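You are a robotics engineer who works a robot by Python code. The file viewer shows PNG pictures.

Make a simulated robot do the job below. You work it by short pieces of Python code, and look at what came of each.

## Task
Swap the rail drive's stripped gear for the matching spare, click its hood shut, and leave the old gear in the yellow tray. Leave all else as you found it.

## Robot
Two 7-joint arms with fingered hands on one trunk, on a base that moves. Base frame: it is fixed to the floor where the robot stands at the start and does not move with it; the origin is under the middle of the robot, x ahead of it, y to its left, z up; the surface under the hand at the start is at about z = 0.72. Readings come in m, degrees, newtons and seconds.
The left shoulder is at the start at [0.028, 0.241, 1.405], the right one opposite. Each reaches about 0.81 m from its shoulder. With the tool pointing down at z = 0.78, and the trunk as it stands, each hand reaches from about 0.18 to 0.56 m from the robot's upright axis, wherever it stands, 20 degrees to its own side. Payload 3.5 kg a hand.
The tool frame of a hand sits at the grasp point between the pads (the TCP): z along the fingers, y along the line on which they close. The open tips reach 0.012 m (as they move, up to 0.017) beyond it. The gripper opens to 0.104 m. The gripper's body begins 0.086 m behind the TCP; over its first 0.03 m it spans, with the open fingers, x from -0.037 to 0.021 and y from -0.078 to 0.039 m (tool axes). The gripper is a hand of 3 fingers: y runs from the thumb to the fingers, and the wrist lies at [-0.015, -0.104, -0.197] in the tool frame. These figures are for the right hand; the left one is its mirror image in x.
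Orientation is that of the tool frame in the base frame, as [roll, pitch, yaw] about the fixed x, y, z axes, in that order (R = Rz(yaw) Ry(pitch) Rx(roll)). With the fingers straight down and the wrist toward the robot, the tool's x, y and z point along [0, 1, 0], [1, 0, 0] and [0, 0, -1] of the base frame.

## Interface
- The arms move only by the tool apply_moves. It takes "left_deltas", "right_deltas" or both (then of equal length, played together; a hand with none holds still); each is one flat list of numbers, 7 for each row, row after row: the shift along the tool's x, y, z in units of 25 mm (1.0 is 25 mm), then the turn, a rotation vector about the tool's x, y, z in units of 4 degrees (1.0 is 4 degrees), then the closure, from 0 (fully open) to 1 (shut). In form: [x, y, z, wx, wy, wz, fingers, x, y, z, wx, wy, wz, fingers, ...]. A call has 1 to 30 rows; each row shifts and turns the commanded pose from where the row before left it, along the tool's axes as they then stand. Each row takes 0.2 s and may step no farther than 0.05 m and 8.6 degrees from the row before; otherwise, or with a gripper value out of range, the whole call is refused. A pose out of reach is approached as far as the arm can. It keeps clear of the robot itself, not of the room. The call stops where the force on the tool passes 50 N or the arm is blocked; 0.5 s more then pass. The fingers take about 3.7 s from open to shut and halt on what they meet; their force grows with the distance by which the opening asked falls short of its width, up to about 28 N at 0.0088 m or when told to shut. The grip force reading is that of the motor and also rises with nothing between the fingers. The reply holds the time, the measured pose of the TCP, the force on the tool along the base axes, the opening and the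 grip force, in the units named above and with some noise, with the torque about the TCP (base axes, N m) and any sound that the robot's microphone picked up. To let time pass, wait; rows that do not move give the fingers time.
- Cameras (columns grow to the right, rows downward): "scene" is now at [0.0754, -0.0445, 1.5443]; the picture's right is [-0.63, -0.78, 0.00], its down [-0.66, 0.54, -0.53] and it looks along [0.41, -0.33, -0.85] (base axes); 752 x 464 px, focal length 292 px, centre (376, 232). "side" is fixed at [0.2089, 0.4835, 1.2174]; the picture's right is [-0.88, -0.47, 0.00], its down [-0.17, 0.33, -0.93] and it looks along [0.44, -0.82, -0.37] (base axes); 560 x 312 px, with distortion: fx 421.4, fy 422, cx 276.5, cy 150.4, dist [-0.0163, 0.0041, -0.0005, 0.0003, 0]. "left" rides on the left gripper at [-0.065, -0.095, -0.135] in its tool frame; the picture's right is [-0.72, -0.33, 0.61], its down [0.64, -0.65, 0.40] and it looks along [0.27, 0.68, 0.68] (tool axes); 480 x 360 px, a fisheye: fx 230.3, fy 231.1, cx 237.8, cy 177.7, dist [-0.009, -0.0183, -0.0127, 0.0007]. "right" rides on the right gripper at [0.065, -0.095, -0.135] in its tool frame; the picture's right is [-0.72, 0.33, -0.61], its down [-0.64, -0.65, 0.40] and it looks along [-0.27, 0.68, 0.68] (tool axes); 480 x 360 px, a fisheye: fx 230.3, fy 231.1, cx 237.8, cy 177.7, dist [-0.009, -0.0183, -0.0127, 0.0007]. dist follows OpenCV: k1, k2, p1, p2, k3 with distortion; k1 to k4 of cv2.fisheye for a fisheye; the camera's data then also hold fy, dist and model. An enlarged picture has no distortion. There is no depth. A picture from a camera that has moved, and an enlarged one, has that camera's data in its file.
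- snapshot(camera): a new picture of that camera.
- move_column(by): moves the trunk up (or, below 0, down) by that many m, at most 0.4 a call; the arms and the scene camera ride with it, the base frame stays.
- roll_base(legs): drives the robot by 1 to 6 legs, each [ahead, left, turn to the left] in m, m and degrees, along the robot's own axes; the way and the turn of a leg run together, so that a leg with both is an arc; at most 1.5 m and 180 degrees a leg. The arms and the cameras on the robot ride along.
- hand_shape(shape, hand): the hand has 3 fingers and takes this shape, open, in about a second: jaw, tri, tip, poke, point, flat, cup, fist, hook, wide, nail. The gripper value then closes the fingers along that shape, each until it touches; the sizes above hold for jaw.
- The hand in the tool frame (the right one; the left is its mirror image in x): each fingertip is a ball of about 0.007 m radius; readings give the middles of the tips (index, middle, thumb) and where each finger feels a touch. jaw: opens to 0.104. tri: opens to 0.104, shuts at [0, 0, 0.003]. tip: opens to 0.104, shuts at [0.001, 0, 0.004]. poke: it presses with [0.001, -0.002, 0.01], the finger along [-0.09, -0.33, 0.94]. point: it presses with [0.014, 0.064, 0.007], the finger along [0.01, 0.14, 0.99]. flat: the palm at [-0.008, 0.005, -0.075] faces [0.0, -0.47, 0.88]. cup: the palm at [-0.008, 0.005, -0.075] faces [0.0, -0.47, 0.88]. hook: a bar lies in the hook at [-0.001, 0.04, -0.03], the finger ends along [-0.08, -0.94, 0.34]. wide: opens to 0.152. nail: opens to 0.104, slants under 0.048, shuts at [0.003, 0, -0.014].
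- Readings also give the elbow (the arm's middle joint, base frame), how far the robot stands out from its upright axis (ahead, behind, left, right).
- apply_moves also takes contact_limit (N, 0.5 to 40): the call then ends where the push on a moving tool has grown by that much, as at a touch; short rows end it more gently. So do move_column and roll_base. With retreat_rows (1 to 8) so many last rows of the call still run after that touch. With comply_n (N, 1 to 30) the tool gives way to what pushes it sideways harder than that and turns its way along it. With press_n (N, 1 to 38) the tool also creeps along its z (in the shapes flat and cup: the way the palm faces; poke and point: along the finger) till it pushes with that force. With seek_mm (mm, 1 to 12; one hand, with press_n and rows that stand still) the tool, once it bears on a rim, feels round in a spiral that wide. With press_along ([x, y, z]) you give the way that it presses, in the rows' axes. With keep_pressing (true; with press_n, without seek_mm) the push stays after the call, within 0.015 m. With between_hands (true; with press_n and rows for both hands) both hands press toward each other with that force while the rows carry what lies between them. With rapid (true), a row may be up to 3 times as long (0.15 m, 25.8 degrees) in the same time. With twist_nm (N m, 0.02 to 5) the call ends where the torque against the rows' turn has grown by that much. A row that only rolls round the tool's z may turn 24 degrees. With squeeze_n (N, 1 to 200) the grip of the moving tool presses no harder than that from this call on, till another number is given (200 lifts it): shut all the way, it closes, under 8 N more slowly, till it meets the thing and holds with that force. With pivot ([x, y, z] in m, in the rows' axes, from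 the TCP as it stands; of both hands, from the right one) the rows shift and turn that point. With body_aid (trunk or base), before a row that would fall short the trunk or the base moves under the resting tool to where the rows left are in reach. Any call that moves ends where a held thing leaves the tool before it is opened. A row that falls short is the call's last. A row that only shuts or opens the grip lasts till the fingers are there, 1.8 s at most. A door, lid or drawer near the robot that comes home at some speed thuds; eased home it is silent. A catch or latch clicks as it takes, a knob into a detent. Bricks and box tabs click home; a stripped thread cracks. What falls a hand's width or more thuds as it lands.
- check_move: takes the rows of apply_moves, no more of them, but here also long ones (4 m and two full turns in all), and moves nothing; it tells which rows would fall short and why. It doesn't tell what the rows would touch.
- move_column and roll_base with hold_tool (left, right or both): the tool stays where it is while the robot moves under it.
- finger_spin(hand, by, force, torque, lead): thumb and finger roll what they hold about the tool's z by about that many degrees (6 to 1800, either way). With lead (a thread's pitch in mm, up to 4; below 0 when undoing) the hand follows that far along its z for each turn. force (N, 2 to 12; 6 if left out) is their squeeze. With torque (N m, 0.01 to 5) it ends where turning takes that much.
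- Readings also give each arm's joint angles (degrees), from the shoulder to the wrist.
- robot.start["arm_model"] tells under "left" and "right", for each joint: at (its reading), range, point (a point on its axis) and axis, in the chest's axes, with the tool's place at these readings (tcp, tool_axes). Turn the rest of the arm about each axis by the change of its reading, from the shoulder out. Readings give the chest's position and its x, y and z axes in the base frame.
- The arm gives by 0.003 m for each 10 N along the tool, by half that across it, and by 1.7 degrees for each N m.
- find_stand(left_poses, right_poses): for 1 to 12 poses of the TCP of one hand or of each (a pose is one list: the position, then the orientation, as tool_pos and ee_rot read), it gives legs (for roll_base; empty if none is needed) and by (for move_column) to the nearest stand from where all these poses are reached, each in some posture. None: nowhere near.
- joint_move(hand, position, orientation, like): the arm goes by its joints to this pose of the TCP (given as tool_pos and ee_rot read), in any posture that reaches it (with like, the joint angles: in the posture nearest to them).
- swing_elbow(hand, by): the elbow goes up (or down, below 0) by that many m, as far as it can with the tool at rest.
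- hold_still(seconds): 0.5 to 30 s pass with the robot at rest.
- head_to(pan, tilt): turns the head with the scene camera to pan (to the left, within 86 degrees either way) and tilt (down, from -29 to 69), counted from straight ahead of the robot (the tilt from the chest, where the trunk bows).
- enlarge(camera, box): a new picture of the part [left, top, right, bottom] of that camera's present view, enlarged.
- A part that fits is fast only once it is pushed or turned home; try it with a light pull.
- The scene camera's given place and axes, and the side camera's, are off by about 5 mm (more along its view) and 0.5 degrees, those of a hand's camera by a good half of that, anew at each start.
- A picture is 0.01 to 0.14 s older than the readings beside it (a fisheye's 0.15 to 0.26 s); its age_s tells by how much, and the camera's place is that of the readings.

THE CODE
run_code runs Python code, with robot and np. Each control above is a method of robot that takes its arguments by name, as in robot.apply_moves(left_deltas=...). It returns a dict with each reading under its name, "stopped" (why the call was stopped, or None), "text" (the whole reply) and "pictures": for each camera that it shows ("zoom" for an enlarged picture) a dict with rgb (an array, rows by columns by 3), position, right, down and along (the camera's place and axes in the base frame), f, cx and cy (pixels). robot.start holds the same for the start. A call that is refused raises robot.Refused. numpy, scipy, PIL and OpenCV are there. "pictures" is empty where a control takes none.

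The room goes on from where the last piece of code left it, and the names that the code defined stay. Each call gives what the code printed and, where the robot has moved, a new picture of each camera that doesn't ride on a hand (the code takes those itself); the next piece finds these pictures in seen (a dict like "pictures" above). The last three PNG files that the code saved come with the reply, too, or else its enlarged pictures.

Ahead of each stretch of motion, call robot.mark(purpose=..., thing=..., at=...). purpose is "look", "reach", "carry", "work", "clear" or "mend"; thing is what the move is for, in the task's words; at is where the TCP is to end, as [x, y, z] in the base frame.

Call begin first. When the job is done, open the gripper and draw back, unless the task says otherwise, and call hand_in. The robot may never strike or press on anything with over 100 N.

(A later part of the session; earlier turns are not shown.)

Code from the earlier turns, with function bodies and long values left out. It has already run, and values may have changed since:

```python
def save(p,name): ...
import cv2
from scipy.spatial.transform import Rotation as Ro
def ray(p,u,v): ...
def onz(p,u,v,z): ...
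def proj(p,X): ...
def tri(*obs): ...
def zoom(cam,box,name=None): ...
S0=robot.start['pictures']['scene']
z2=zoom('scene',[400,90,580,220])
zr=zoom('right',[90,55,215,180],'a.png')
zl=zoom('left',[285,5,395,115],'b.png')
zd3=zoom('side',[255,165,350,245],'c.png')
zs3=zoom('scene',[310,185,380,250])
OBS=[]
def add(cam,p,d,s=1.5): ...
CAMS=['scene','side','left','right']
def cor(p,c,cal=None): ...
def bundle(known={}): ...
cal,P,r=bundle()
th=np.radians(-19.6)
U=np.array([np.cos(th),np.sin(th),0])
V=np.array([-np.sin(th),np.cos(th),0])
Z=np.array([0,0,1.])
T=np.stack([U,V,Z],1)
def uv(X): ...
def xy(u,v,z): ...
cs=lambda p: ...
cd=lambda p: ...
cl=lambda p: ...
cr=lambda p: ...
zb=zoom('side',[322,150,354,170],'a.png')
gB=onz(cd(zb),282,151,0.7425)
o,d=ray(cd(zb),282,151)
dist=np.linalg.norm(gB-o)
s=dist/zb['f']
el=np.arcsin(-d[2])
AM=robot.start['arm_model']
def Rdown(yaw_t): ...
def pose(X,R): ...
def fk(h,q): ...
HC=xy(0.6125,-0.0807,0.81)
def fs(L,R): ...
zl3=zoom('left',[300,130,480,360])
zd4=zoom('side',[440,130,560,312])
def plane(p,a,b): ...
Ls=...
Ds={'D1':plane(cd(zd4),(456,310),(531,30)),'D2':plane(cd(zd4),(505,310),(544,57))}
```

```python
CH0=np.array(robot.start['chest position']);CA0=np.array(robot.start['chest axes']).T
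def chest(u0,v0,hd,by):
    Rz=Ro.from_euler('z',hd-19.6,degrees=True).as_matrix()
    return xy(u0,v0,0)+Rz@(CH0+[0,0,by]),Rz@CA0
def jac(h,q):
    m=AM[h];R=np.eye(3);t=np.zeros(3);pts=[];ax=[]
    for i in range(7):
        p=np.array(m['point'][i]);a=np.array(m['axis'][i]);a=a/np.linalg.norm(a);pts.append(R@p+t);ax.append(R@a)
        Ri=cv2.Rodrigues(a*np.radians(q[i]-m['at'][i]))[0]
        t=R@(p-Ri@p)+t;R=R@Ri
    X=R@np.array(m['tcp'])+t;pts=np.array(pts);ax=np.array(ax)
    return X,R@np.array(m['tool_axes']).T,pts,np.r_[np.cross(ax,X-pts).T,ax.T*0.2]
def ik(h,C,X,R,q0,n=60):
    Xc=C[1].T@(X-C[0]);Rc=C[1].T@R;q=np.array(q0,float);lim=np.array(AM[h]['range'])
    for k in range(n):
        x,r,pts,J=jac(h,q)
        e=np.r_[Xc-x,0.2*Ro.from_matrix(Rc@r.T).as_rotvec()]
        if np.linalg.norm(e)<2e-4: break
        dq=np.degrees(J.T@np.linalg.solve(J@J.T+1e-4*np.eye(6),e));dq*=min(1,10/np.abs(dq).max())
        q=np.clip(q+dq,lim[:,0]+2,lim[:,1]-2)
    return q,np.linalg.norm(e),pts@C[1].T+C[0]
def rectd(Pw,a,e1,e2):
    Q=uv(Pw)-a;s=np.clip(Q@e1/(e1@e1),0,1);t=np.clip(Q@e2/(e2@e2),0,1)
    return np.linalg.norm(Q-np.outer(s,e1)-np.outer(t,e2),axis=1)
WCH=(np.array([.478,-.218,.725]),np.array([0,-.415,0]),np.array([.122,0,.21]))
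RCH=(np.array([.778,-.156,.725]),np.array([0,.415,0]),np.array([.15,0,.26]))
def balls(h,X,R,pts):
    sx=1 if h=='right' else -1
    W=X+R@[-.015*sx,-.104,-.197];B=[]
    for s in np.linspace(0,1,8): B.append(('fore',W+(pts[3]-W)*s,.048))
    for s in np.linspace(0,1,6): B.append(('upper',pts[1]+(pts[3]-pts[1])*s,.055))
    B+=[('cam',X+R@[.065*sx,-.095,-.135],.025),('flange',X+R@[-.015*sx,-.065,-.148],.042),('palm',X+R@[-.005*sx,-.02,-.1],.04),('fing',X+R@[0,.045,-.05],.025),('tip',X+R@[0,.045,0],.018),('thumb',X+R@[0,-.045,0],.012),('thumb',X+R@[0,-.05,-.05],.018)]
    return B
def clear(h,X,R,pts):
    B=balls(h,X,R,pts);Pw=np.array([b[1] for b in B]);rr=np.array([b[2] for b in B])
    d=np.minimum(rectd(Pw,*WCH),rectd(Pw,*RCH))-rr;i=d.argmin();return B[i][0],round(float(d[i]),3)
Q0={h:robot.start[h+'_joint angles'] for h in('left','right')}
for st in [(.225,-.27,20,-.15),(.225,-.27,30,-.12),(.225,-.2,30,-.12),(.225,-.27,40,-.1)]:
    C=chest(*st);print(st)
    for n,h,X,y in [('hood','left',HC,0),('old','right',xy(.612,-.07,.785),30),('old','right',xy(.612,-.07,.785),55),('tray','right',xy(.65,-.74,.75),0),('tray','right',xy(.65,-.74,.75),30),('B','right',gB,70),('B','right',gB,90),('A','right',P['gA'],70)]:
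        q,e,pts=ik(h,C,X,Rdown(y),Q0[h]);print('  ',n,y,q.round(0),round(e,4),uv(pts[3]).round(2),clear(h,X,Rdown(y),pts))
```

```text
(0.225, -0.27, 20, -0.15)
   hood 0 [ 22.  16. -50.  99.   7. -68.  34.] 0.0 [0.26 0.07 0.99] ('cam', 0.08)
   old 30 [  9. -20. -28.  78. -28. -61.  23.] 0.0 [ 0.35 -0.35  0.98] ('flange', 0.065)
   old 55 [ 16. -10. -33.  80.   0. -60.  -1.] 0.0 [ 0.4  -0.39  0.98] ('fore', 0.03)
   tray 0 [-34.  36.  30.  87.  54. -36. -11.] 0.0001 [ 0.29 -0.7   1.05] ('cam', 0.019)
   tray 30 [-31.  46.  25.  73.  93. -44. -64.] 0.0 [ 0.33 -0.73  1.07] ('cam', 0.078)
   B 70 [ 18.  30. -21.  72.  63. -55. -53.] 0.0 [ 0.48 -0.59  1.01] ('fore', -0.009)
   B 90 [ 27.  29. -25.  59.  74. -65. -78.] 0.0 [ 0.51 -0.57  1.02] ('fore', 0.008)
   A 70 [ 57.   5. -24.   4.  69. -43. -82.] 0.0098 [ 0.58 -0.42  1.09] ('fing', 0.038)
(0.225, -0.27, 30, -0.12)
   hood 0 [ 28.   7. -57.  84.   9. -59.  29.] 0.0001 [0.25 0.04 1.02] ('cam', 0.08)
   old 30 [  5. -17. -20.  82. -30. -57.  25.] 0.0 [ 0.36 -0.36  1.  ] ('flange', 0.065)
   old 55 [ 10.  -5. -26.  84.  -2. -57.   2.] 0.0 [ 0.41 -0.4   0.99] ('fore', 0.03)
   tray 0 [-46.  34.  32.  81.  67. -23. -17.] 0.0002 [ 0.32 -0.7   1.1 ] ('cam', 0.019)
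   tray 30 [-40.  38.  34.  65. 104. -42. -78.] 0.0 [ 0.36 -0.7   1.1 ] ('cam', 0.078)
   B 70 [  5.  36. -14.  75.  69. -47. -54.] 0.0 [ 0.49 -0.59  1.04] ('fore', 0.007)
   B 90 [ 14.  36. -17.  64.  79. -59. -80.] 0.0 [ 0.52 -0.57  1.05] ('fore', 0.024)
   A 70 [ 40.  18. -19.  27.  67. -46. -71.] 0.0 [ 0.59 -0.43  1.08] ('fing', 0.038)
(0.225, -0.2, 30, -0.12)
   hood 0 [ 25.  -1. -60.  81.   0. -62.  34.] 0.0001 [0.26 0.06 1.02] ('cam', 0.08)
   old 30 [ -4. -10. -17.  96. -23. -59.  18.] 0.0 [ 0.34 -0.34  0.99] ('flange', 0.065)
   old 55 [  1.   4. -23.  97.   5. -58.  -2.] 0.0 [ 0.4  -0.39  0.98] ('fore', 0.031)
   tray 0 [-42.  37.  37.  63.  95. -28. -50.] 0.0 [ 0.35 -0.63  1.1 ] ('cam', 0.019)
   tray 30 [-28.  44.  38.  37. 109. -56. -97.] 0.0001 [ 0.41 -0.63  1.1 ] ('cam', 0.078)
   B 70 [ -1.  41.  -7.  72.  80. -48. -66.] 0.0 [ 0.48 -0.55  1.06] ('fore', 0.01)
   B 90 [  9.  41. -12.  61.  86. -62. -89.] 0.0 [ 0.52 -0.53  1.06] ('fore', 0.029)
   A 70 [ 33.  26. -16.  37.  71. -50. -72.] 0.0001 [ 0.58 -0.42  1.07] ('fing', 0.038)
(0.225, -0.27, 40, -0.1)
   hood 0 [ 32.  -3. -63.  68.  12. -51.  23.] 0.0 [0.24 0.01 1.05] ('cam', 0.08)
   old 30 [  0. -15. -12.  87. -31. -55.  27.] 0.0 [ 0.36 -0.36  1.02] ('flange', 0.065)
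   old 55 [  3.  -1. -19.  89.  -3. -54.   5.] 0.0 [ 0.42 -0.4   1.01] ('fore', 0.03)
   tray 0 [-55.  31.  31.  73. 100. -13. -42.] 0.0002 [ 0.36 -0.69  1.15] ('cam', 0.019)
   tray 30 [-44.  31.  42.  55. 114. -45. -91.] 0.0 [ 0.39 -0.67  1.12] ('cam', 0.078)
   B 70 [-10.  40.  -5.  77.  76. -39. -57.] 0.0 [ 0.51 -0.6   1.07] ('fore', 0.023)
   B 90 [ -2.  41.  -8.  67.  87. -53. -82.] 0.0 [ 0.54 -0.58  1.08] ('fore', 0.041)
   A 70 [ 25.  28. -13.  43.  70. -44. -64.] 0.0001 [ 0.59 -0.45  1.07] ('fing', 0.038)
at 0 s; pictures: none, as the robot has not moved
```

```python
from scipy.spatial.transform import Slerp
from scipy.ndimage import gaussian_filter1d
LAST=robot.start
def cur(h,r=None):
    r=r or LAST
    return np.array(r[h+'_tool_pos'],float),Ro.from_euler('xyz',r[h+'_ee_rot'],degrees=True).as_matrix()
GR={'left':0.,'right':0.}
def plan(start,wps,step=0.035,ang=7.0,n=None,blend=0.02,ease=True):
    # start, wps: (X,R,closure); returns list of poses along a rounded path
    W=[start]+list(wps);Xs=np.array([w[0] for w in W]);Rs=Ro.from_matrix(np.array([w[1] for w in W]));gs=np.array([w[2] for w in W])
    L=[max(np.linalg.norm(Xs[i+1]-Xs[i])/step,np.degrees((Rs[i].inv()*Rs[i+1]).magnitude())/ang,1e-3) for i in range(len(wps))]
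    S=np.r_[0,np.cumsum(L)];s=np.linspace(0,S[-1],601)
    D=np.stack([np.interp(s,S,Xs[:,k]) for k in range(3)],1)
    if len(wps)>1 and blend>0:
        sg=min(blend/step/S[-1]*600,140);Dp=np.r_[2*D[0]-D[:0:-1],D,2*D[-1]-D[-2::-1]]
        D=gaussian_filter1d(Dp,sg,axis=0)[600:1201]
    n=n or int(np.ceil(S[-1]))+(2 if ease else 0)
    w=np.ones(n)
    if ease and n>3: w[[0,-1]]=.35;w[[1,-2]]=.75
    t=np.clip(np.cumsum(w)/w.sum()*S[-1],0,S[-1]);sl=Slerp(S,Rs)
    return [(np.array([np.interp(a,s,D[:,k]) for k in range(3)]),sl(a).as_matrix(),float(np.interp(a,S,gs))) for a in t]
def rows(start,ps):
    out=[];X,R=start[0],start[1]
    for X2,R2,g in ps:
        out+=list(R.T@(X2-X)/0.025)+list(np.degrees(Ro.from_matrix(R.T@R2).as_rotvec())/4)+[min(1,max(0,g))];X,R=X2,R2
    return [float(x) for x in out]
def st(h): return (*cur(h),GR[h])
def show(r,hs=('left','right')):
    print('t',r['t'],'stopped',r['stopped'],[l for l in r['text'].split('\n') if 'sound' in l or 'heard' in l])
    for h in hs:
        X,R=cur(h,r);e=r[h+'_ee_rot']
        print(h,'uv',uv(X),'rot',e,'yawT',round(e[2]-70.4,1),'Fuv',uv(r[h+'_wrist_force']).round(1),'Tq',r[h+'_torque'],'w',r[h+'_width'],'gf',r[h+'_grasp_force'],'\n   q',r[h+'_joint angles'],'elbow',uv(r[h+'_elbow']).round(3))
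def done(r,hs=('left','right')):
    global LAST
    LAST=r;show(r,hs);return r
def go(h,wps,step=0.035,ang=7.,n=None,blend=.02,ease=True,start=None,**kw):
    s=start or st(h);ps=plan(s,wps,step,ang,n,blend,ease)
    r=robot.apply_moves(**{h+'_deltas':rows(s,ps)},**kw);GR[h]=ps[-1][2]
    return done(r,(h,))
def chk(h,wps,step=0.035,ang=7.,n=None,blend=.02):
    s=st(h);print(robot.check_move(**{h+'_deltas':rows(s,plan(s,wps,step,ang,n,blend))})['text'])
STAND=(.225,-.25,30,-.10)
B1=xy(*STAND[:2],0);RB=Ro.from_euler('z',STAND[2]-19.6,degrees=True).as_matrix()
rel=lambda X,R:(RB.T@(X-B1),RB.T@R)
Lt=(*rel(xy(.6125,-.081,.965),Rdown(0)),0.5);Rt=(*rel(xy(.66,-.33,1.0),Rdown(40)),0.5)
print(B1,Lt[0],Rt[0])
Rw=[(cur('right')[0]+[-.005,0,.06],cur('right')[1],0.1),Rt]
chk('left',[Lt]);chk('right',Rw)
C=chest(*STAND);q=Q0['right']
way=[(xy(.66,-.33,1.0),Rdown(40),0),(xy(.62,-.1,.97),Rdown(35),0),(xy(.612,-.07,.785),Rdown(35),0),(xy(.62,-.1,.98),Rdown(35),0),(xy(.68,-.4,.99),Rdown(35),0),(xy(.65,-.74,.98),Rdown(25),0),(xy(.65,-.74,.75),Rdown(25),0),(xy(.68,-.72,.9),Rdown(60),0),(xy(.746,-.37,.9),Rdown(90),0),(gB,Rdown(90),0)]
for X,R,g in plan(way[0],way[1:],step=.08,ang=15):
    q,e,pts=ik('right',C,X,R,q);print(uv(X).round(2),q.round(0),round(e,3),uv(pts[3]).round(2),'elb-axis',np.linalg.norm((pts[3]-B1)[:2]).round(2),clear('right',X,R,pts))
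print(robot.snapshot(camera='side').keys())
```

```text
[ 0.1281 -0.311   0.    ] [ 0.4201 -0.0474  0.965 ] [ 0.3367 -0.2868  1.    ]
every row is in reach
left fingertips at the last pose, as now bent (base frame): [[0.467, -0.083, 0.963], [0.477, -0.069, 0.962], [0.369, -0.019, 0.963]]
every row is in reach
right fingertips at the last pose, as now bent (base frame): [[0.393, -0.272, 0.997], [0.397, -0.289, 0.996], [0.278, -0.298, 0.998]]
[ 0.66 -0.3   1.  ] [ -4.  29.   1. 141.  27. -92.  15.] 0.0 [ 0.45 -0.57  1.04] elb-axis 0.39 ('thumb', 0.053)
[ 0.65 -0.25  0.99] [  3.  23. -13. 137.  15. -95.  19.] 0.0 [ 0.46 -0.52  1.03] elb-axis 0.36 ('thumb', 0.043)
[ 0.63 -0.17  0.98] [ 11.  13. -26. 129.   3. -97.  24.] 0.0 [ 0.46 -0.46  1.02] elb-axis 0.32 ('thumb', 0.037)
[ 0.62 -0.1   0.96] [ 16.   5. -34. 117.  -6. -94.  29.] 0.0 [ 0.46 -0.4   1.02] elb-axis 0.28 ('thumb', 0.082)
[ 0.62 -0.09  0.89] [ 12.   5. -37. 105. -10. -79.  33.] 0.0 [ 0.44 -0.41  1.01] elb-axis 0.27 ('palm', 0.087)
[ 0.61 -0.07  0.81] [ 11.   3. -39.  90. -13. -65.  38.] 0.0 [ 0.43 -0.41  1.01] elb-axis 0.26 ('flange', 0.06)
[ 0.61 -0.08  0.84] [ 11.   4. -38.  95. -12. -70.  36.] 0.0 [ 0.43 -0.41  1.01] elb-axis 0.26 ('flange', 0.066)
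[ 0.62 -0.09  0.91] [ 13.   4. -36. 109.  -9. -85.  31.] 0.0 [ 0.45 -0.41  1.02] elb-axis 0.27 ('thumb', 0.088)
[ 0.62 -0.11  0.98] [ 16.   6. -33. 120.  -5. -97.  28.] 0.0 [ 0.46 -0.41  1.02] elb-axis 0.28 ('thumb', 0.078)
[ 0.64 -0.19  0.98] [ 10.  15. -24. 131.   4. -98.  24.] 0.0 [ 0.46 -0.47  1.02] elb-axis 0.32 ('thumb', 0.036)
[ 0.65 -0.26  0.99] [  1.  24. -10. 138.  15. -94.  21.] 0.0 [ 0.45 -0.53  1.03] elb-axis 0.36 ('thumb', 0.041)
[ 0.67 -0.34  0.99] [-11.  33.   7. 140.  29. -87.  16.] 0.0 [ 0.43 -0.6   1.05] elb-axis 0.41 ('thumb', 0.049)
[ 0.68 -0.42  0.99] [-24.  36.  27. 138.  43. -79.   7.] 0.0 [ 0.39 -0.65  1.08] elb-axis 0.43 ('thumb', 0.056)
[ 0.67 -0.49  0.99] [-36.  33.  44. 134.  55. -74.  -4.] 0.0 [ 0.35 -0.67  1.1 ] elb-axis 0.43 ('thumb', 0.05)
[ 0.66 -0.57  0.98] [-44.  30.  56. 127.  66. -71. -17.] 0.0 [ 0.31 -0.67  1.12] elb-axis 0.43 ('thumb', 0.044)
[ 0.66 -0.65  0.98] [-47.  29.  65. 116.  75. -71. -30.] 0.0 [ 0.3  -0.68  1.13] elb-axis 0.44 ('thumb', 0.051)
[ 0.65 -0.72  0.98] [-49.  31.  71. 102.  82. -72. -42.] 0.0 [ 0.3  -0.69  1.14] elb-axis 0.45 ('tip', 0.106)
[ 0.65 -0.74  0.91] [-44.  30.  65.  91.  81. -66. -51.] 0.0 [ 0.31 -0.68  1.12] elb-axis 0.44 ('fing', 0.105)
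[ 0.65 -0.74  0.84] [-37.  29.  57.  78.  80. -60. -62.] 0.0 [ 0.33 -0.66  1.1 ] elb-axis 0.42 ('palm', 0.085)
[ 0.65 -0.74  0.77] [-28.  29.  52.  61.  81. -55. -76.] 0.0 [ 0.36 -0.64  1.08] elb-axis 0.41 ('cam', 0.071)
[ 0.66 -0.73  0.81] [-30.  34.  52.  64.  85. -65. -81.] 0.0 [ 0.37 -0.66  1.09] elb-axis 0.43 ('palm', 0.089)
[ 0.67 -0.72  0.87] [-34.  41.  54.  69.  89. -76. -84.] 0.0 [ 0.38 -0.68  1.12] elb-axis 0.46 ('fing', 0.091)
[ 0.69 -0.68  0.9 ] [-34.  43.  51.  77.  90. -81. -82.] 0.0 [ 0.39 -0.69  1.13] elb-axis 0.47 ('fing', 0.084)
[ 0.7  -0.61  0.9 ] [-30.  43.  43.  88.  87. -78. -75.] 0.0 [ 0.4  -0.68  1.12] elb-axis 0.46 ('thumb', 0.07)
[ 0.72 -0.53  0.9 ] [-23.  45.  31.  94.  84. -76. -69.] 0.0 [ 0.43 -0.67  1.11] elb-axis 0.46 ('cam', 0.08)
[ 0.73 -0.45  0.9 ] [-11.  46.  16.  95.  80. -75. -64.] 0.0 [ 0.47 -0.65  1.1 ] elb-axis 0.46 ('cam', 0.089)
[ 0.74 -0.38  0.89] [  3.  44.   2.  92.  76. -76. -62.] 0.0 [ 0.51 -0.61  1.09] elb-axis 0.45 ('cam', 0.098)
[ 0.75 -0.37  0.83] [  7.  38.  -3.  80.  73. -71. -72.] 0.0 [ 0.51 -0.58  1.07] elb-axis 0.43 ('cam', 0.061)
[ 0.75 -0.37  0.77] [ 10.  33.  -6.  65.  73. -66. -82.] 0.0 [ 0.51 -0.55  1.06] elb-axis 0.41 ('fore', 0.039)
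[ 0.75 -0.37  0.74] [ 13.  31.  -7.  57.  73. -64. -88.] 0.0 [ 0.51 -0.54  1.06] elb-axis 0.41 ('fore', 0.026)
dict_keys(['stopped', 'text', 'taken', 'pictures'])
at 0 s; pictures: scene, side
```

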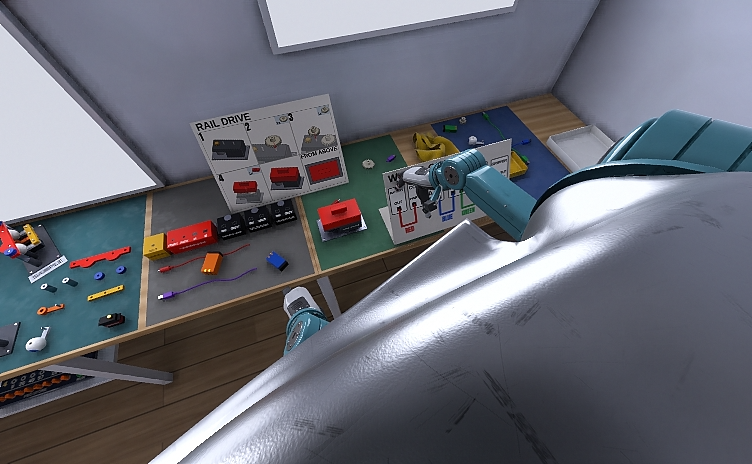

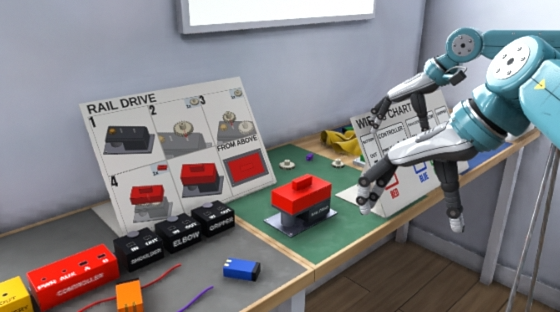

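```python
def go2(Lw,Rw,step=.035,ang=7.,blend=.02,**kw):
    sl,sr=st('left'),st('right')
    n=max(len(plan(sl,Lw,step,ang)),len(plan(sr,Rw,step,ang)))
    pl,pr=plan(sl,Lw,step,ang,n,blend),plan(sr,Rw,step,ang,n,blend)
    r=robot.apply_moves(left_deltas=rows(sl,pl),right_deltas=rows(sr,pr),**kw);GR['left']=pl[-1][2];GR['right']=pr[-1][2]
    return done(r)
Lt=(*rel(xy(.6125,-.081,.965),Rdown(0)),0.35);Rt=(*rel(xy(.68,-.32,0.995),Rdown(38)),0.35)
robot.mark(purpose='reach',thing="the rail drive's hood",at=[float(x) for x in xy(.6125,-.081,.865)])
go2([Lt],[(cur('right')[0]+[-.005,0.01,.05],cur('right')[1],0.1),Rt])
assert LAST['stopped'] is None and LAST['right_tool_pos'][2]>.985
a=np.radians(10.4);M=np.array([[np.sin(a),np.cos(a)-1],[1-np.cos(a),np.sin(a)]])/a
leg=np.linalg.solve(M,B1[:2])
r=done(robot.roll_base(legs=[[float(leg[0]),float(leg[1]),10.4]]));print(r['text'])
```

```text
t 2.2 stopped None []
left uv [0.4111 0.0958 0.9647] rot [179.7, -0.2, 60.0] yawT -10.4 Fuv [-0.3 -0.1 -0.5] Tq [0.0, -0.02, 0.01] w 0.0658 gf 0.1 
   q [26.9, 5.3, -56.0, 89.9, 6.9, -66.6, 29.0] elbow [0.08  0.291 1.139]
right uv [ 0.4343 -0.1535  0.9962] rot [180.0, 0.1, 97.9] yawT 27.5 Fuv [ 0.3 -0.9  0. ] Tq [0.04, 0.01, -0.01] w 0.0668 gf 0.0 
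   q [-13.2, 26.3, 1.1, 124.4, 22.8, -70.0, 6.4] elbow [ 0.113 -0.356  1.137]
t 4.8 stopped None []
left uv [ 0.6134 -0.0844  0.9647] rot [179.9, 0.0, 69.9] yawT -0.5 Fuv [-0.4 -0.7  0.5] Tq [0.04, -0.05, -0.02] w 0.0681 gf 0.0 
   q [27.0, 5.1, -56.0, 89.7, 7.1, -66.9, 28.9] elbow [0.255 0.049 1.138]
right uv [ 0.6795 -0.3249  0.9948] rot [-180.0, 0.1, 107.8] yawT 37.4 Fuv [-0.1 -0.7  0.2] Tq [-0.03, 0.0, -0.02] w 0.0686 gf 0.0 
   q [-13.2, 26.3, 1.1, 124.4, 22.8, -70.1, 6.4] elbow [ 0.399 -0.577  1.136]
t: 4.8
left_tool_pos: [0.5495, -0.2853, 0.9647]
left_ee_rot: [179.9, 0.0, 69.9]
left_wrist_force: [-0.6, -0.5, 0.5]
left_torque: [0.04, -0.05, -0.02]
left_width: 0.0681
left_grasp_force: 0.0
left_shape: jaw
left_fingertips: [[-0.0051, 0.0402, 0.0035], [0.0108, 0.0416, 0.0044], [0.0007, -0.0424, 0.0028]]
left_joint angles: [27.0, 5.1, -56.0, 89.7, 7.1, -66.9, 28.9]
left_elbow: [0.2567, -0.0389, 1.1379]
right_tool_pos: [0.5311, -0.534, 0.9948]
right_ee_rot: [-180.0, 0.1, 107.8]
right_wrist_force: [-0.3, -0.6, 0.2]
right_torque: [-0.03, 0.0, -0.02]
right_width: 0.0686
right_grasp_force: 0.0
right_shape: jaw
right_fingertips: [[0.0059, 0.0402, 0.004], [-0.0113, 0.0403, 0.0038], [0.0002, -0.0415, 0.0027]]
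right_joint angles: [-13.2, 26.3, 1.1, 124.4, 22.8, -70.1, 6.4]
right_elbow: [0.1824, -0.677, 1.1364]
trunk travel left (down, up): [-0.5, 0.254]
robot x, y, heading: [0.1324, -0.3071, 9.9]
stands out: [0.49, 0.24, 0.31, 0.442]
chest position: [0.1351, -0.3076, 1.4055]
chest axes: [[0.9849, 0.1715, -0.0228], [-0.1715, 0.9852, 0.0006], [0.0226, 0.0033, 0.9997]]
head pan, tilt: [-39.1, 58.2]
at 5 s; pictures: scene, side
```

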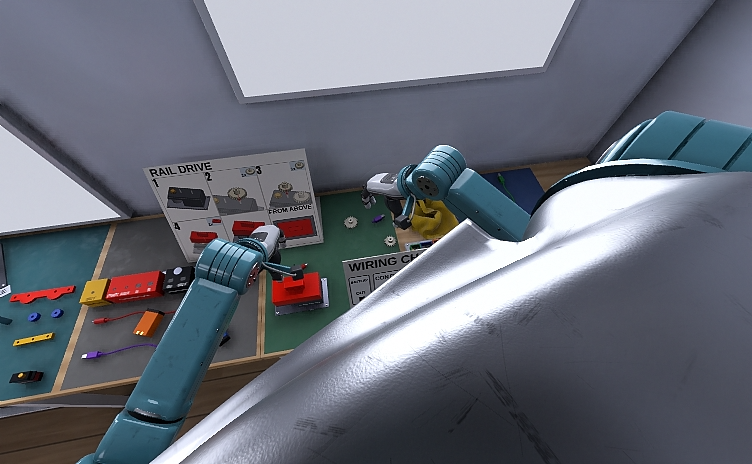

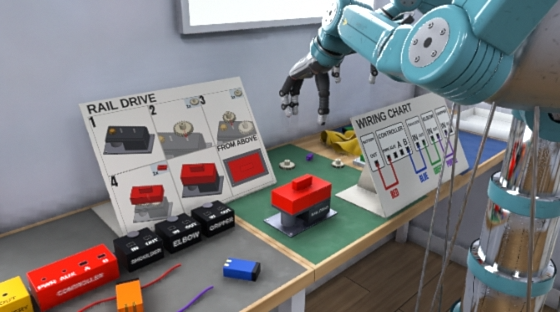

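```python
def zat(cam,X,half,name=None):
    p=robot.snapshot(camera=cam)['pictures'][cam];c=proj(cor(p,cam),X)[0];H,W=p['rgb'].shape[:2]
    hx=half*(W/H if cam in('scene','side') else 1)
    return zoom(cam,[max(0,c[0]-hx),max(0,c[1]-half),min(W,c[0]+hx),min(H,c[1]+half)],name)
S1=seen['scene']
s1=zat('scene',xy(.66,-.2,.78),60,'a.png');s1b=zat('scene',xy(.612,-.08,.77),26,'b.png');l1=zat('left',xy(.612,-.08,.77),60,'c.png')
R1=robot.snapshot(camera='right')['pictures']['right']
for n in ['hFL','hFR','hBR','pFL','pFR','sFL','sFR','gA','cTL','rBR']: print(n,proj(cs(s1),P[n]).round(1),proj(cs(s1b),P[n]).round(1),proj(cl(l1),P[n]).round(1))
```

```text
hFL [[116.8 370.1]] [[143.5 336.6]] [[ 94.4 308.9]]
hFR [[299.  339.8]] [[564.  266.7]] [[329.  158.9]]
hBR [[292.9 252.8]] [[549.9  65.7]] [[225.1  39.9]]
pFL [[128.3 420. ]] [[170.2 451.8]] [[146.1 345.4]]
pFR [[336.1 385. ]] [[649.6 370.9]] [[403.1 191.4]]
sFL [[136.8 409.4]] [[189.7 427.2]] [[148.  326.8]]
sFR [[326.5 377.1]] [[627.5 352.7]] [[378.6 185.4]]
gA [[419.6  49.5]] [[ 842.4 -403.2]] [[ 199.7 -233.8]]
cTL [[388.3 211.5]] [[770.1 -29.5]] [[ 442.1 -182.6]]
rBR [[313.8 137.2]] [[ 598.3 -200.9]] [[147.4 -81.9]]
at 5 s; pictures: a.png, b.png, c.png
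```

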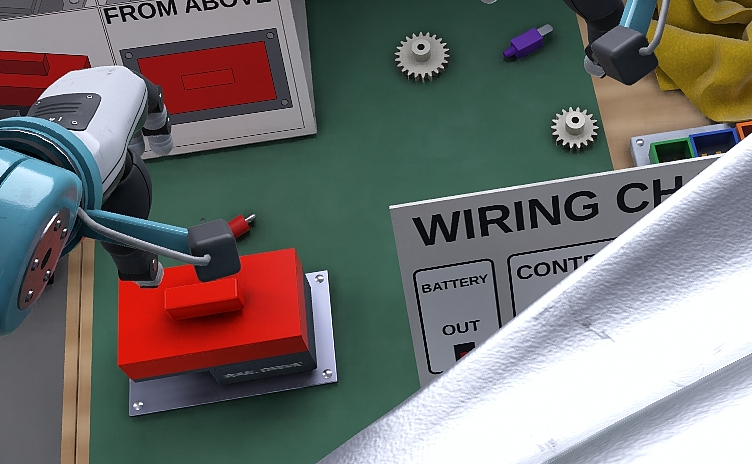

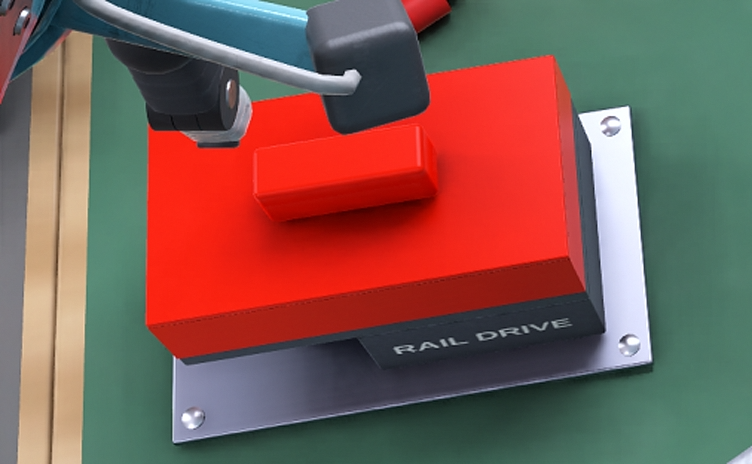

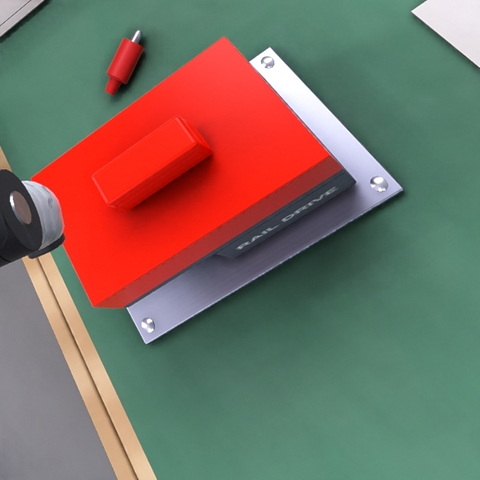

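```python
add('scene',s1b,dict(hFL=(146,325),hFR=(568,256),hBR=(553,56),pFL=(173,441),pFR=(652,361),sFL=(193,418),sFR=(629,344),sBR=(610,126),pBR=(629,107)),2)
add('scene',s1,dict(gA=(421.5,45.5),cTL=(390,207),rBR=(316,133),gB=(575.5,119.5)))
add('side',zb,dict(gB=(282,151)),3)
add('left',l1,dict(hFL=(94,307),hFR=(329,156),hBR=(224,37),pFL=(146,344),pFR=(403,190),sFL=(148,325),sFR=(379,184),sBR=(268,62),pBR=(270,47),cfoot=(411,12)))
add('right',zr,dict(sBR=(385,384),pBR=(398,389)))
CAL,P,r=bundle()
for c in CAMS: print(c,CAL[c][:3],np.degrees(CAL[c][3:]))
for n in P: print(n,uv(P[n]))
print([(o[0],o[2],x.round(1)) for o,x in zip(OBS,r) if np.abs(x).max()>1])
r=done(robot.move_column(by=-0.1,hold_tool='right'));print(r['chest position'],r['chest axes'])
l2=zat('left',xy(.612,-.08,.82),100,'a.png');d2=zat('side',xy(.612,-.08,.82),45,'b.png')
```

```text
scene [-0.0006  0.0082 -0.0101] [-0.5556 -0.0871  0.0952]
side [ 0.001   0.0014 -0.0052] [ 0.2344 -0.1657 -0.2345]
left [-0.0011 -0.0002  0.0005] [ 0.0467 -0.0827  0.2492]
right [ 0.0001 -0.0008  0.0035] [ 0.034 -0.018 -0.038]
cTL [ 0.6019 -0.2185  0.9339]
cTR [ 0.6024 -0.6379  0.9317]
ccor [ 0.4815 -0.217   0.7248]
cfoot [ 0.6332 -0.2177  0.7216]
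gA [ 0.8456 -0.2528  0.7383]
gB [ 0.7509 -0.3693  0.739 ]
hBL [ 0.6471 -0.0171  0.7984]
hBR [ 0.6473 -0.1408  0.7981]
hFL [ 0.5818 -0.0173  0.7977]
hFR [ 0.5822 -0.1407  0.7973]
pBL [ 0.66   -0.0034  0.722 ]
pBR [ 0.6584 -0.1546  0.7252]
pFL [ 0.5702 -0.0031  0.723 ]
pFR [ 0.5703 -0.1545  0.7234]
rBR [ 0.7833 -0.1549  0.7235]
rTL [0.9306 0.265  0.9859]
rTR [ 0.9327 -0.155   0.9848]
sBL [ 0.6521 -0.0091  0.7251]
sBR [ 0.6527 -0.1479  0.7244]
sFL [ 0.5766 -0.0096  0.7242]
sFR [ 0.5769 -0.148   0.7242]
[('right', 'hFR', array([ 1.2, -0.3])), ('left', 'hFL', array([-1. , -0.8])), ('left', 'pFL', array([-0.1,  1.1])), ('side', 'hFR', array([0.4, 1.3]))]
t 6.9 stopped None []
left uv [ 0.613  -0.0836  0.8641] rot [179.9, 0.0, 69.9] yawT -0.5 Fuv [-0.4  0.3 -0.7] Tq [0.02, -0.02, 0.01] w 0.0681 gf 0.1 
   q [19.0, -1.1, -44.8, 92.8, -0.1, -69.0, 17.1] elbow [0.242 0.009 1.021]
right uv [ 0.6784 -0.3243  0.9964] rot [179.9, 0.1, 107.8] yawT 37.4 Fuv [-1.2  0.   0.5] Tq [-0.01, 0.01, -0.02] w 0.0686 gf 0.1 
   q [-5.1, 31.2, 6.9, 139.8, 30.9, -90.1, 12.9] elbow [ 0.447 -0.579  1.047]
[0.1491, -0.3051, 1.3063] [[0.9833, 0.1713, -0.0613], [-0.1716, 0.9852, 0.0], [0.0604, 0.0105, 0.9981]]
at 7 s; pictures: scene, side, a.png, b.png
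```

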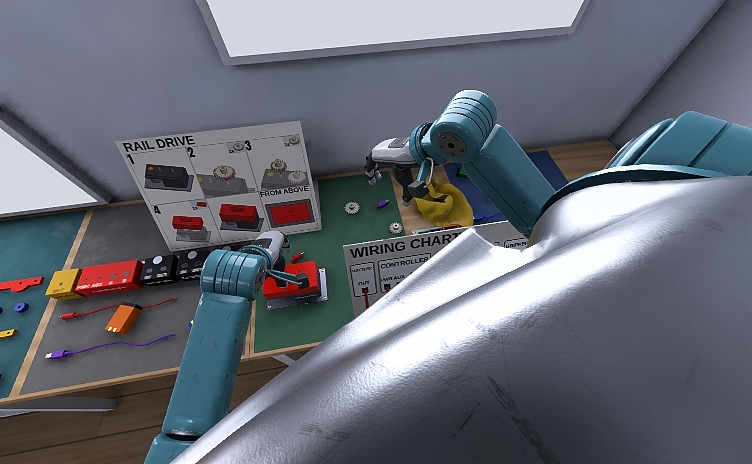

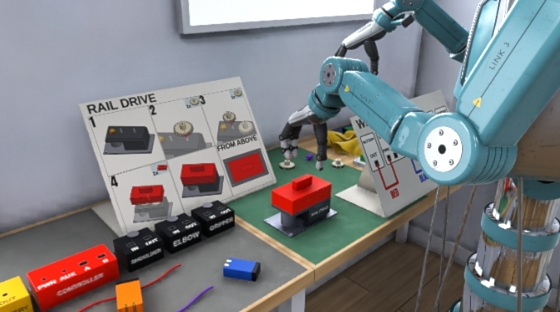

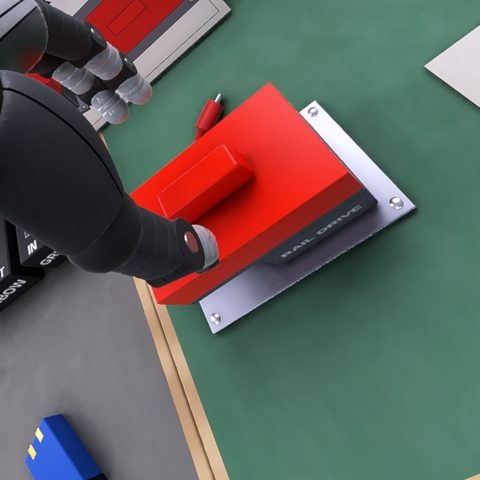

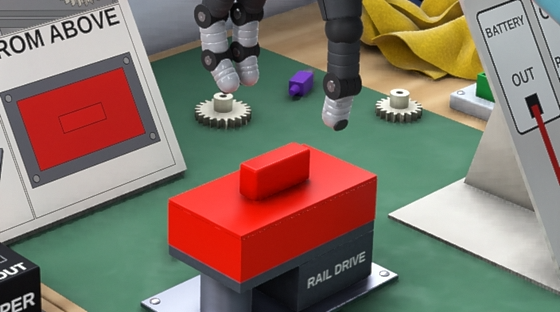

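```python
add('left',l2,dict(hFL=(158,303),hFR=(349,171),hBR=(269,82),pFL=(214,334),pFR=(416,207),sFL=(215,319),sFR=(396,203),sBR=(313,112),pBR=(315,100),cfoot=(424,66)))
CAL,P,r=bundle()
print([(o[0],o[2],x.round(1)) for o,x in zip(OBS,r) if np.abs(x).max()>1])
print('hood centre',uv(np.mean([P[k] for k in('hFL','hFR','hBL','hBR')],0)))
def tips(h,r=None):
    X,R=cur(h,r);return X+np.array((r or LAST)[h+'_fingertips'])@R.T
def over(p,cam,pts,name,rad=.007):
    im=p['rgb'].copy();q=cor(p,cam)
    for X in pts:
        c=proj(q,X)[0];rr=rad*q['f']/((X-q['position'])@q['along'])
        cv2.circle(im,(int(c[0]*16),int(c[1]*16)),int(rr*16),(255,255,0),1,cv2.LINE_AA,4)
    save(im,name)
tl=tips('left')
l3=zat('left',tl.mean(0),55);over(l3,'left',tl,'a.png')
d3=zat('side',tl.mean(0),18);over(d3,'side',tl,'b.png')
tr=tips('right');r3=zat('right',tr.mean(0),55);over(r3,'right',tr,'c.png')
```

```text
[('right', 'hFR', array([ 1.5, -0.1])), ('left', 'hFL', array([-1.4, -0.9])), ('left', 'pFL', array([-0.4,  1.1])), ('side', 'hFR', array([0.4, 1.2])), ('left', 'pFL', array([ 0. , -1.3])), ('left', 'pFR', array([-0.2, -1.1])), ('left', 'sFL', array([ 0.7, -1.1])), ('left', 'sFR', array([ 0.1, -1. ]))]
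hood centre [ 0.6145 -0.0785  0.7967]
at 7 s; pictures: a.png, b.png, c.png
```

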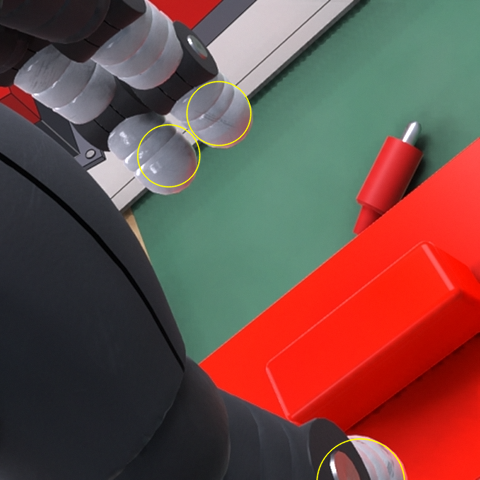

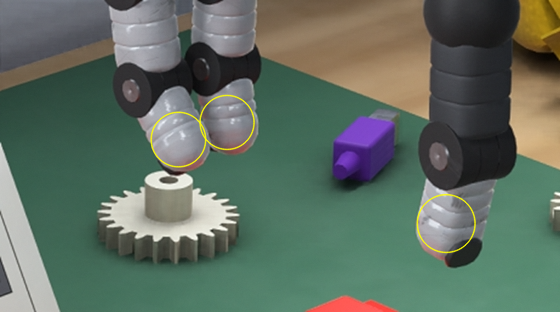

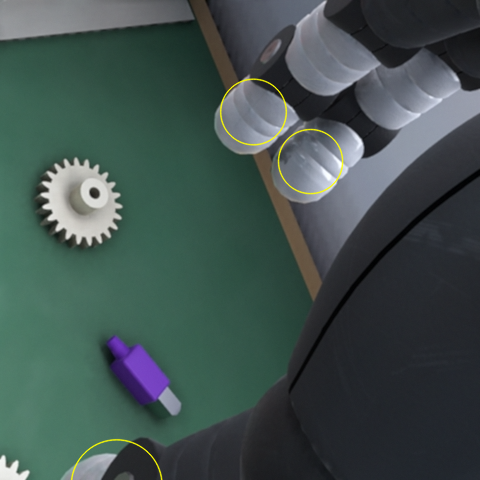

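```python
KN={'tl0':(tl[0],.0007),'tl1':(tl[1],.0007),'tr0':(tr[0],.0007),'tr1':(tr[1],.0007)}
add('left',l3,dict(tl0=(219,116),tl1=(169,161)),3);add('side',d3,dict(tl1=(180,143),tl0=(230,126),gA=(169,180)),3);add('right',r3,dict(tr0=(247,121),tr1=(305,170),gA=(95,192)),2)
CAL,P,r=bundle(KN)
for c in CAMS: print(c,CAL[c][:3],np.degrees(CAL[c][3:]))
hc=uv(np.mean([P[k] for k in('hFL','hFR','hBL','hBR')],0));print('hood centre',hc)
e=uv(P['hFL']-P['hFR']+P['hBL']-P['hBR']+P['pFL']-P['pFR']+P['sFL']-P['sFR']);hy=-np.degrees(np.arctan2(e[0],e[1]));print('yaw',hy)
HG=xy(hc[0]+.0006,hc[1]-.001,hc[2]+.0145)
robot.mark(purpose='reach',thing="the rail drive's hood",at=HG.tolist())
go('left',[(HG+[0,0,.025],Rdown(hy),.55),(HG,Rdown(hy),.68)],step=.014,blend=.005)
l4=zat('left',HG,70,'a.png');d4=zat('side',HG,25,'b.png');print(LAST['left_fingertips'])
```

```text
scene [-0.0006  0.0057 -0.0093] [-0.6828 -0.132   0.0613]
side [ 0.0006  0.0004 -0.0051] [ 0.1545 -0.2105 -0.2855]
left [-0.0016 -0.0015  0.0016] [-0.0493 -0.0487  0.329 ]
right [ 0.0007 -0.0024  0.0043] [-0.0918 -0.1007 -0.1149]
hood centre [ 0.6156 -0.0785  0.7974]
yaw 0.16101571704664283
t 8.5 stopped None []
left uv [ 0.6157 -0.079   0.8124] rot [-180.0, 0.0, 70.3] yawT -0.1 Fuv [ 0.3  0.1 -0.1] Tq [0.01, -0.01, 0.04] w 0.0326 gf 0.0 
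   q [19.3, -0.7, -46.2, 82.3, -0.7, -58.5, 19.3] elbow [0.243 0.011 1.019]
[[-0.0059, 0.0209, 0.0045], [0.0111, 0.0236, 0.0043], [-0.0003, -0.0228, 0.0026]]
at 9 s; pictures: scene, side, a.png, b.png
```

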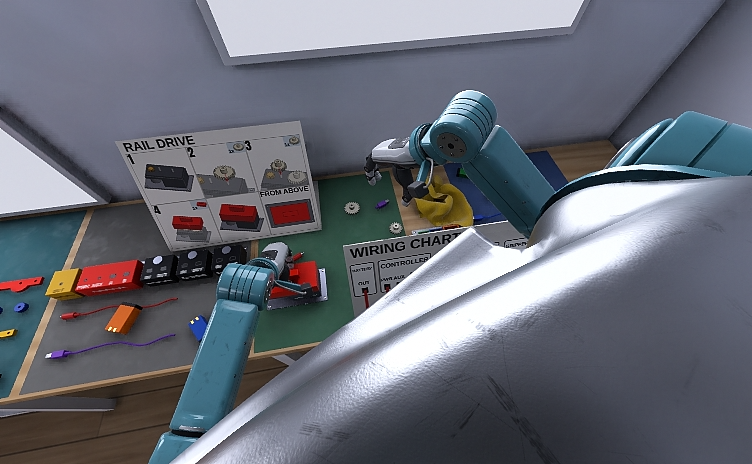

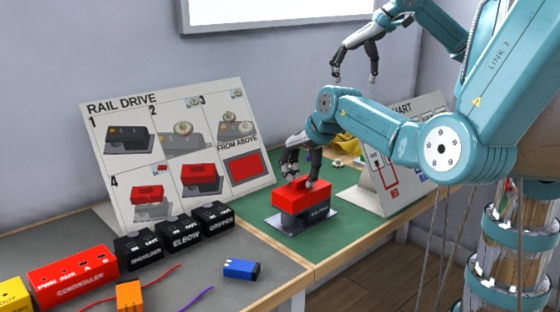

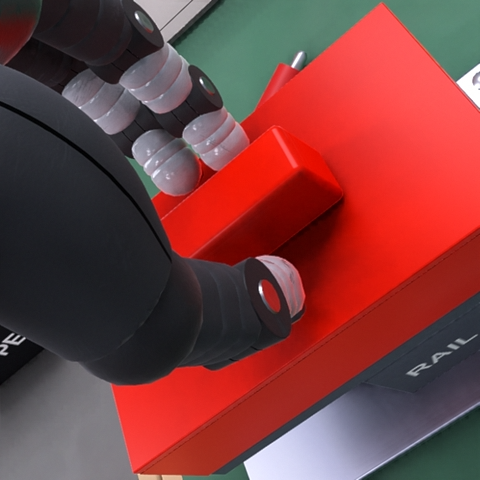

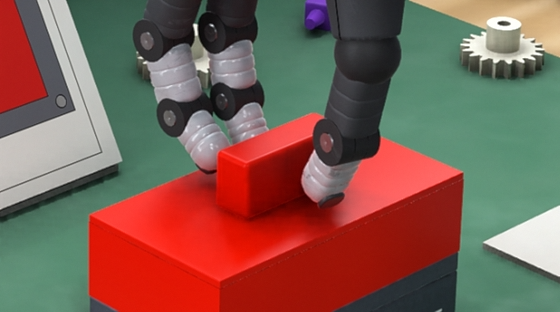

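```python
def grip(h,g,n=3,**kw):
    r=robot.apply_moves(**{h+'_deltas':[0,0,0,0,0,0,g]*n},**kw);GR[h]=g;done(r,(h,));print('\n'.join(l for l in r['text'].split('\n') if ('finger' in l or 'touch' in l or 'mean' in l)));return r
r=grip('left',1.0,3)
HSEAT=cur('left');print(r['text'])
l5=zoom('left',[150,80,350,280],'a.png');d5=zoom('side',[255,165,350,245],'b.png')
```

```text
t 10.3 stopped None []
left uv [ 0.6162 -0.0787  0.8128] rot [-180.0, 0.0, 70.3] yawT -0.1 Fuv [ 0.6 -1.1 -0.3] Tq [-0.05, -0.01, -0.01] w 0.0104 gf 27.4 
   q [19.2, -0.7, -46.2, 82.3, -0.7, -58.4, 19.3] elbow [0.241 0.01  1.02 ]
left_mean force: [0.56, -0.57, 0.13]
left_fingertips: [[-0.0054, 0.0114, 0.004], [0.0098, 0.0125, 0.0046], [-0.0009, -0.0125, 0.0024]]
left_touch: [[-0.0066, 0.0074, 0.0045], [0.01, 0.0074, 0.004], [-0.0006, -0.0082, 0.0019]]
right_mean force: [-0.04, -0.02, 0.24]
right_fingertips: [[0.0059, 0.0402, 0.004], [-0.0113, 0.0403, 0.0038], [0.0002, -0.0415, 0.0027]]
t: 10.3
left_tool_pos: [0.5541, -0.2808, 0.8128]
left_ee_rot: [-180.0, 0.0, 70.3]
left_wrist_force: [0.2, -1.2, -0.3]
left_mean force: [0.56, -0.57, 0.13]
left_torque: [-0.05, -0.01, -0.01]
left_width: 0.0104
left_grasp_force: 27.4
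left_shape: jaw
left_fingertips: [[-0.0054, 0.0114, 0.004], [0.0098, 0.0125, 0.0046], [-0.0009, -0.0125, 0.0024]]
left_touch: [[-0.0066, 0.0074, 0.0045], [0.01, 0.0074, 0.004], [-0.0006, -0.0082, 0.0019]]
left_joint angles: [19.2, -0.7, -46.2, 82.3, -0.7, -58.4, 19.3]
left_elbow: [0.2306, -0.0714, 1.0199]
right_tool_pos: [0.5313, -0.5326, 0.9941]
right_ee_rot: [-180.0, 0.1, 107.8]
right_wrist_force: [-0.7, -0.3, -0.8]
right_mean force: [-0.04, -0.02, 0.24]
right_torque: [-0.04, -0.04, 0.03]
right_width: 0.0686
right_grasp_force: 0.0
right_shape: jaw
right_fingertips: [[0.0059, 0.0402, 0.004], [-0.0113, 0.0403, 0.0038], [0.0002, -0.0415, 0.0027]]
right_joint angles: [-5.2, 31.2, 6.8, 139.7, 30.9, -90.0, 12.9]
right_elbow: [0.2272, -0.6956, 1.0472]
left joints allow a turn about the tool's z of: [90.0, -10.0]
trunk travel left (down, up): [-0.4, 0.354]
robot x, y, heading: [0.1325, -0.3074, 9.9]
stands out: [0.479, 0.24, 0.305, 0.47]
chest position: [0.1494, -0.3046, 1.3063]
chest axes: [[0.9833, 0.1714, -0.0616], [-0.1717, 0.9851, -0.0003], [0.0607, 0.0109, 0.9981]]
head pan, tilt: [-39.1, 58.2]
at 10 s; pictures: scene, side, a.png, b.png
```

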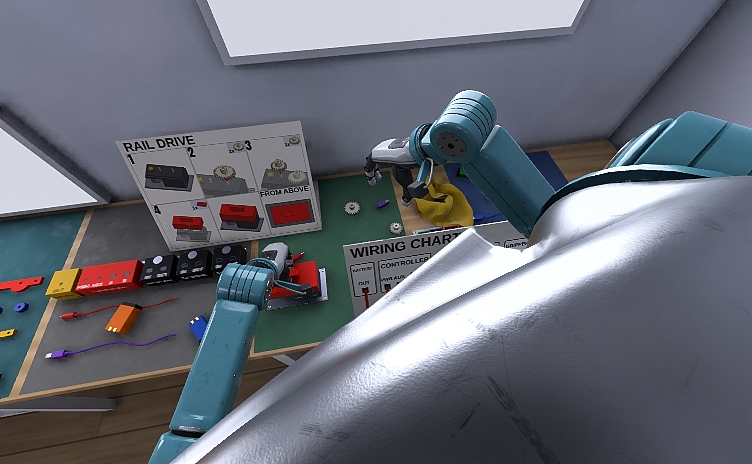

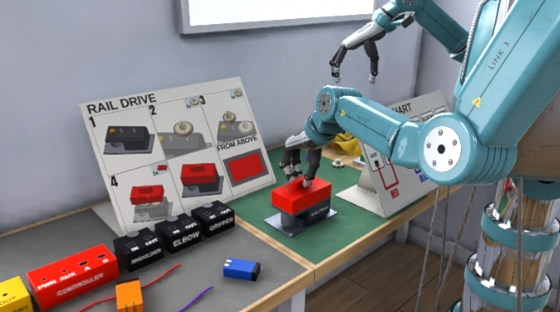

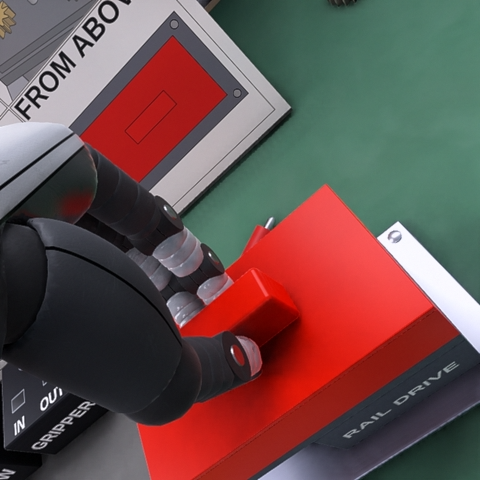

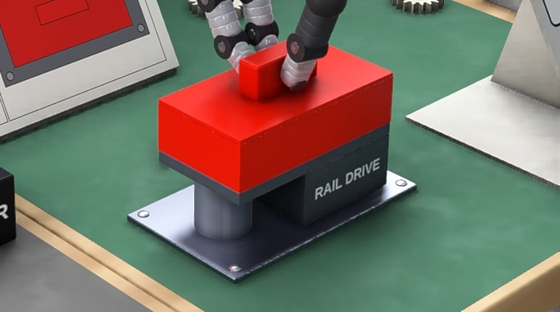

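```python
HB=[180,135,360,315]
lref=zoom('left',HB,'a.png');dref=d5
robot.mark(purpose='work',thing="the rail drive's hood",at=(HSEAT[0]+[0,0,.045]).tolist())
r=go('left',[(HSEAT[0]+[0,0,.045],HSEAT[1],1)],step=.005,contact_limit=30)
print([l for l in r['text'].split('\n') if not l.startswith('right')])
l6=zoom('left',HB,'b.png');d6=zoom('side',[250,145,360,245],'c.png')
```

```text
t 13.3 stopped None ['heard: pop']
left uv [ 0.6166 -0.0782  0.8569] rot [-180.0, 0.0, 70.3] yawT -0.1 Fuv [ 0.2 -1.3 -0.7] Tq [0.03, 0.01, -0.03] w 0.01 gf 28.1 
   q [19.9, -0.4, -45.5, 90.8, 0.3, -67.3, 18.5] elbow [0.246 0.014 1.02 ]
['t: 13.3', 'left_tool_pos: [0.5546, -0.2805, 0.8569]', 'left_ee_rot: [-180.0, 0.0, 70.3]', 'left_wrist_force: [-0.3, -1.3, -0.7]', 'left_torque: [0.03, 0.01, -0.03]', 'left_width: 0.01', 'left_grasp_force: 28.1', 'left_shape: jaw', 'left_fingertips: [[-0.0054, 0.0114, 0.004], [0.0098, 0.0125, 0.0046], [-0.0009, -0.0125, 0.0024]]', 'left_touch: [[-0.0057, 0.0078, 0.0044], [0.0106, 0.0083, 0.0037], [-0.001, -0.0083, 0.0025]]', 'left_joint angles: [19.9, -0.4, -45.5, 90.8, 0.3, -67.3, 18.5]', 'left_elbow: [0.2369, -0.0694, 1.0197]', "left joints allow a turn about the tool's z of: [110.0, -10.0]", 'trunk travel left (down, up): [-0.4, 0.354]', 'robot x, y, heading: [0.1325, -0.3074, 9.9]', 'stands out: [0.478, 0.24, 0.305, 0.47]', 'chest position: [0.1493, -0.305, 1.3063]', 'chest axes: [[0.9833, 0.1713, -0.0615], [-0.1716, 0.9852, 0.0], [0.0606, 0.0105, 0.9981]]', 'head pan, tilt: [-39.1, 58.2]', 'heard: pop']
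at 13 s; pictures: scene, side, a.png, b.png, c.png
```

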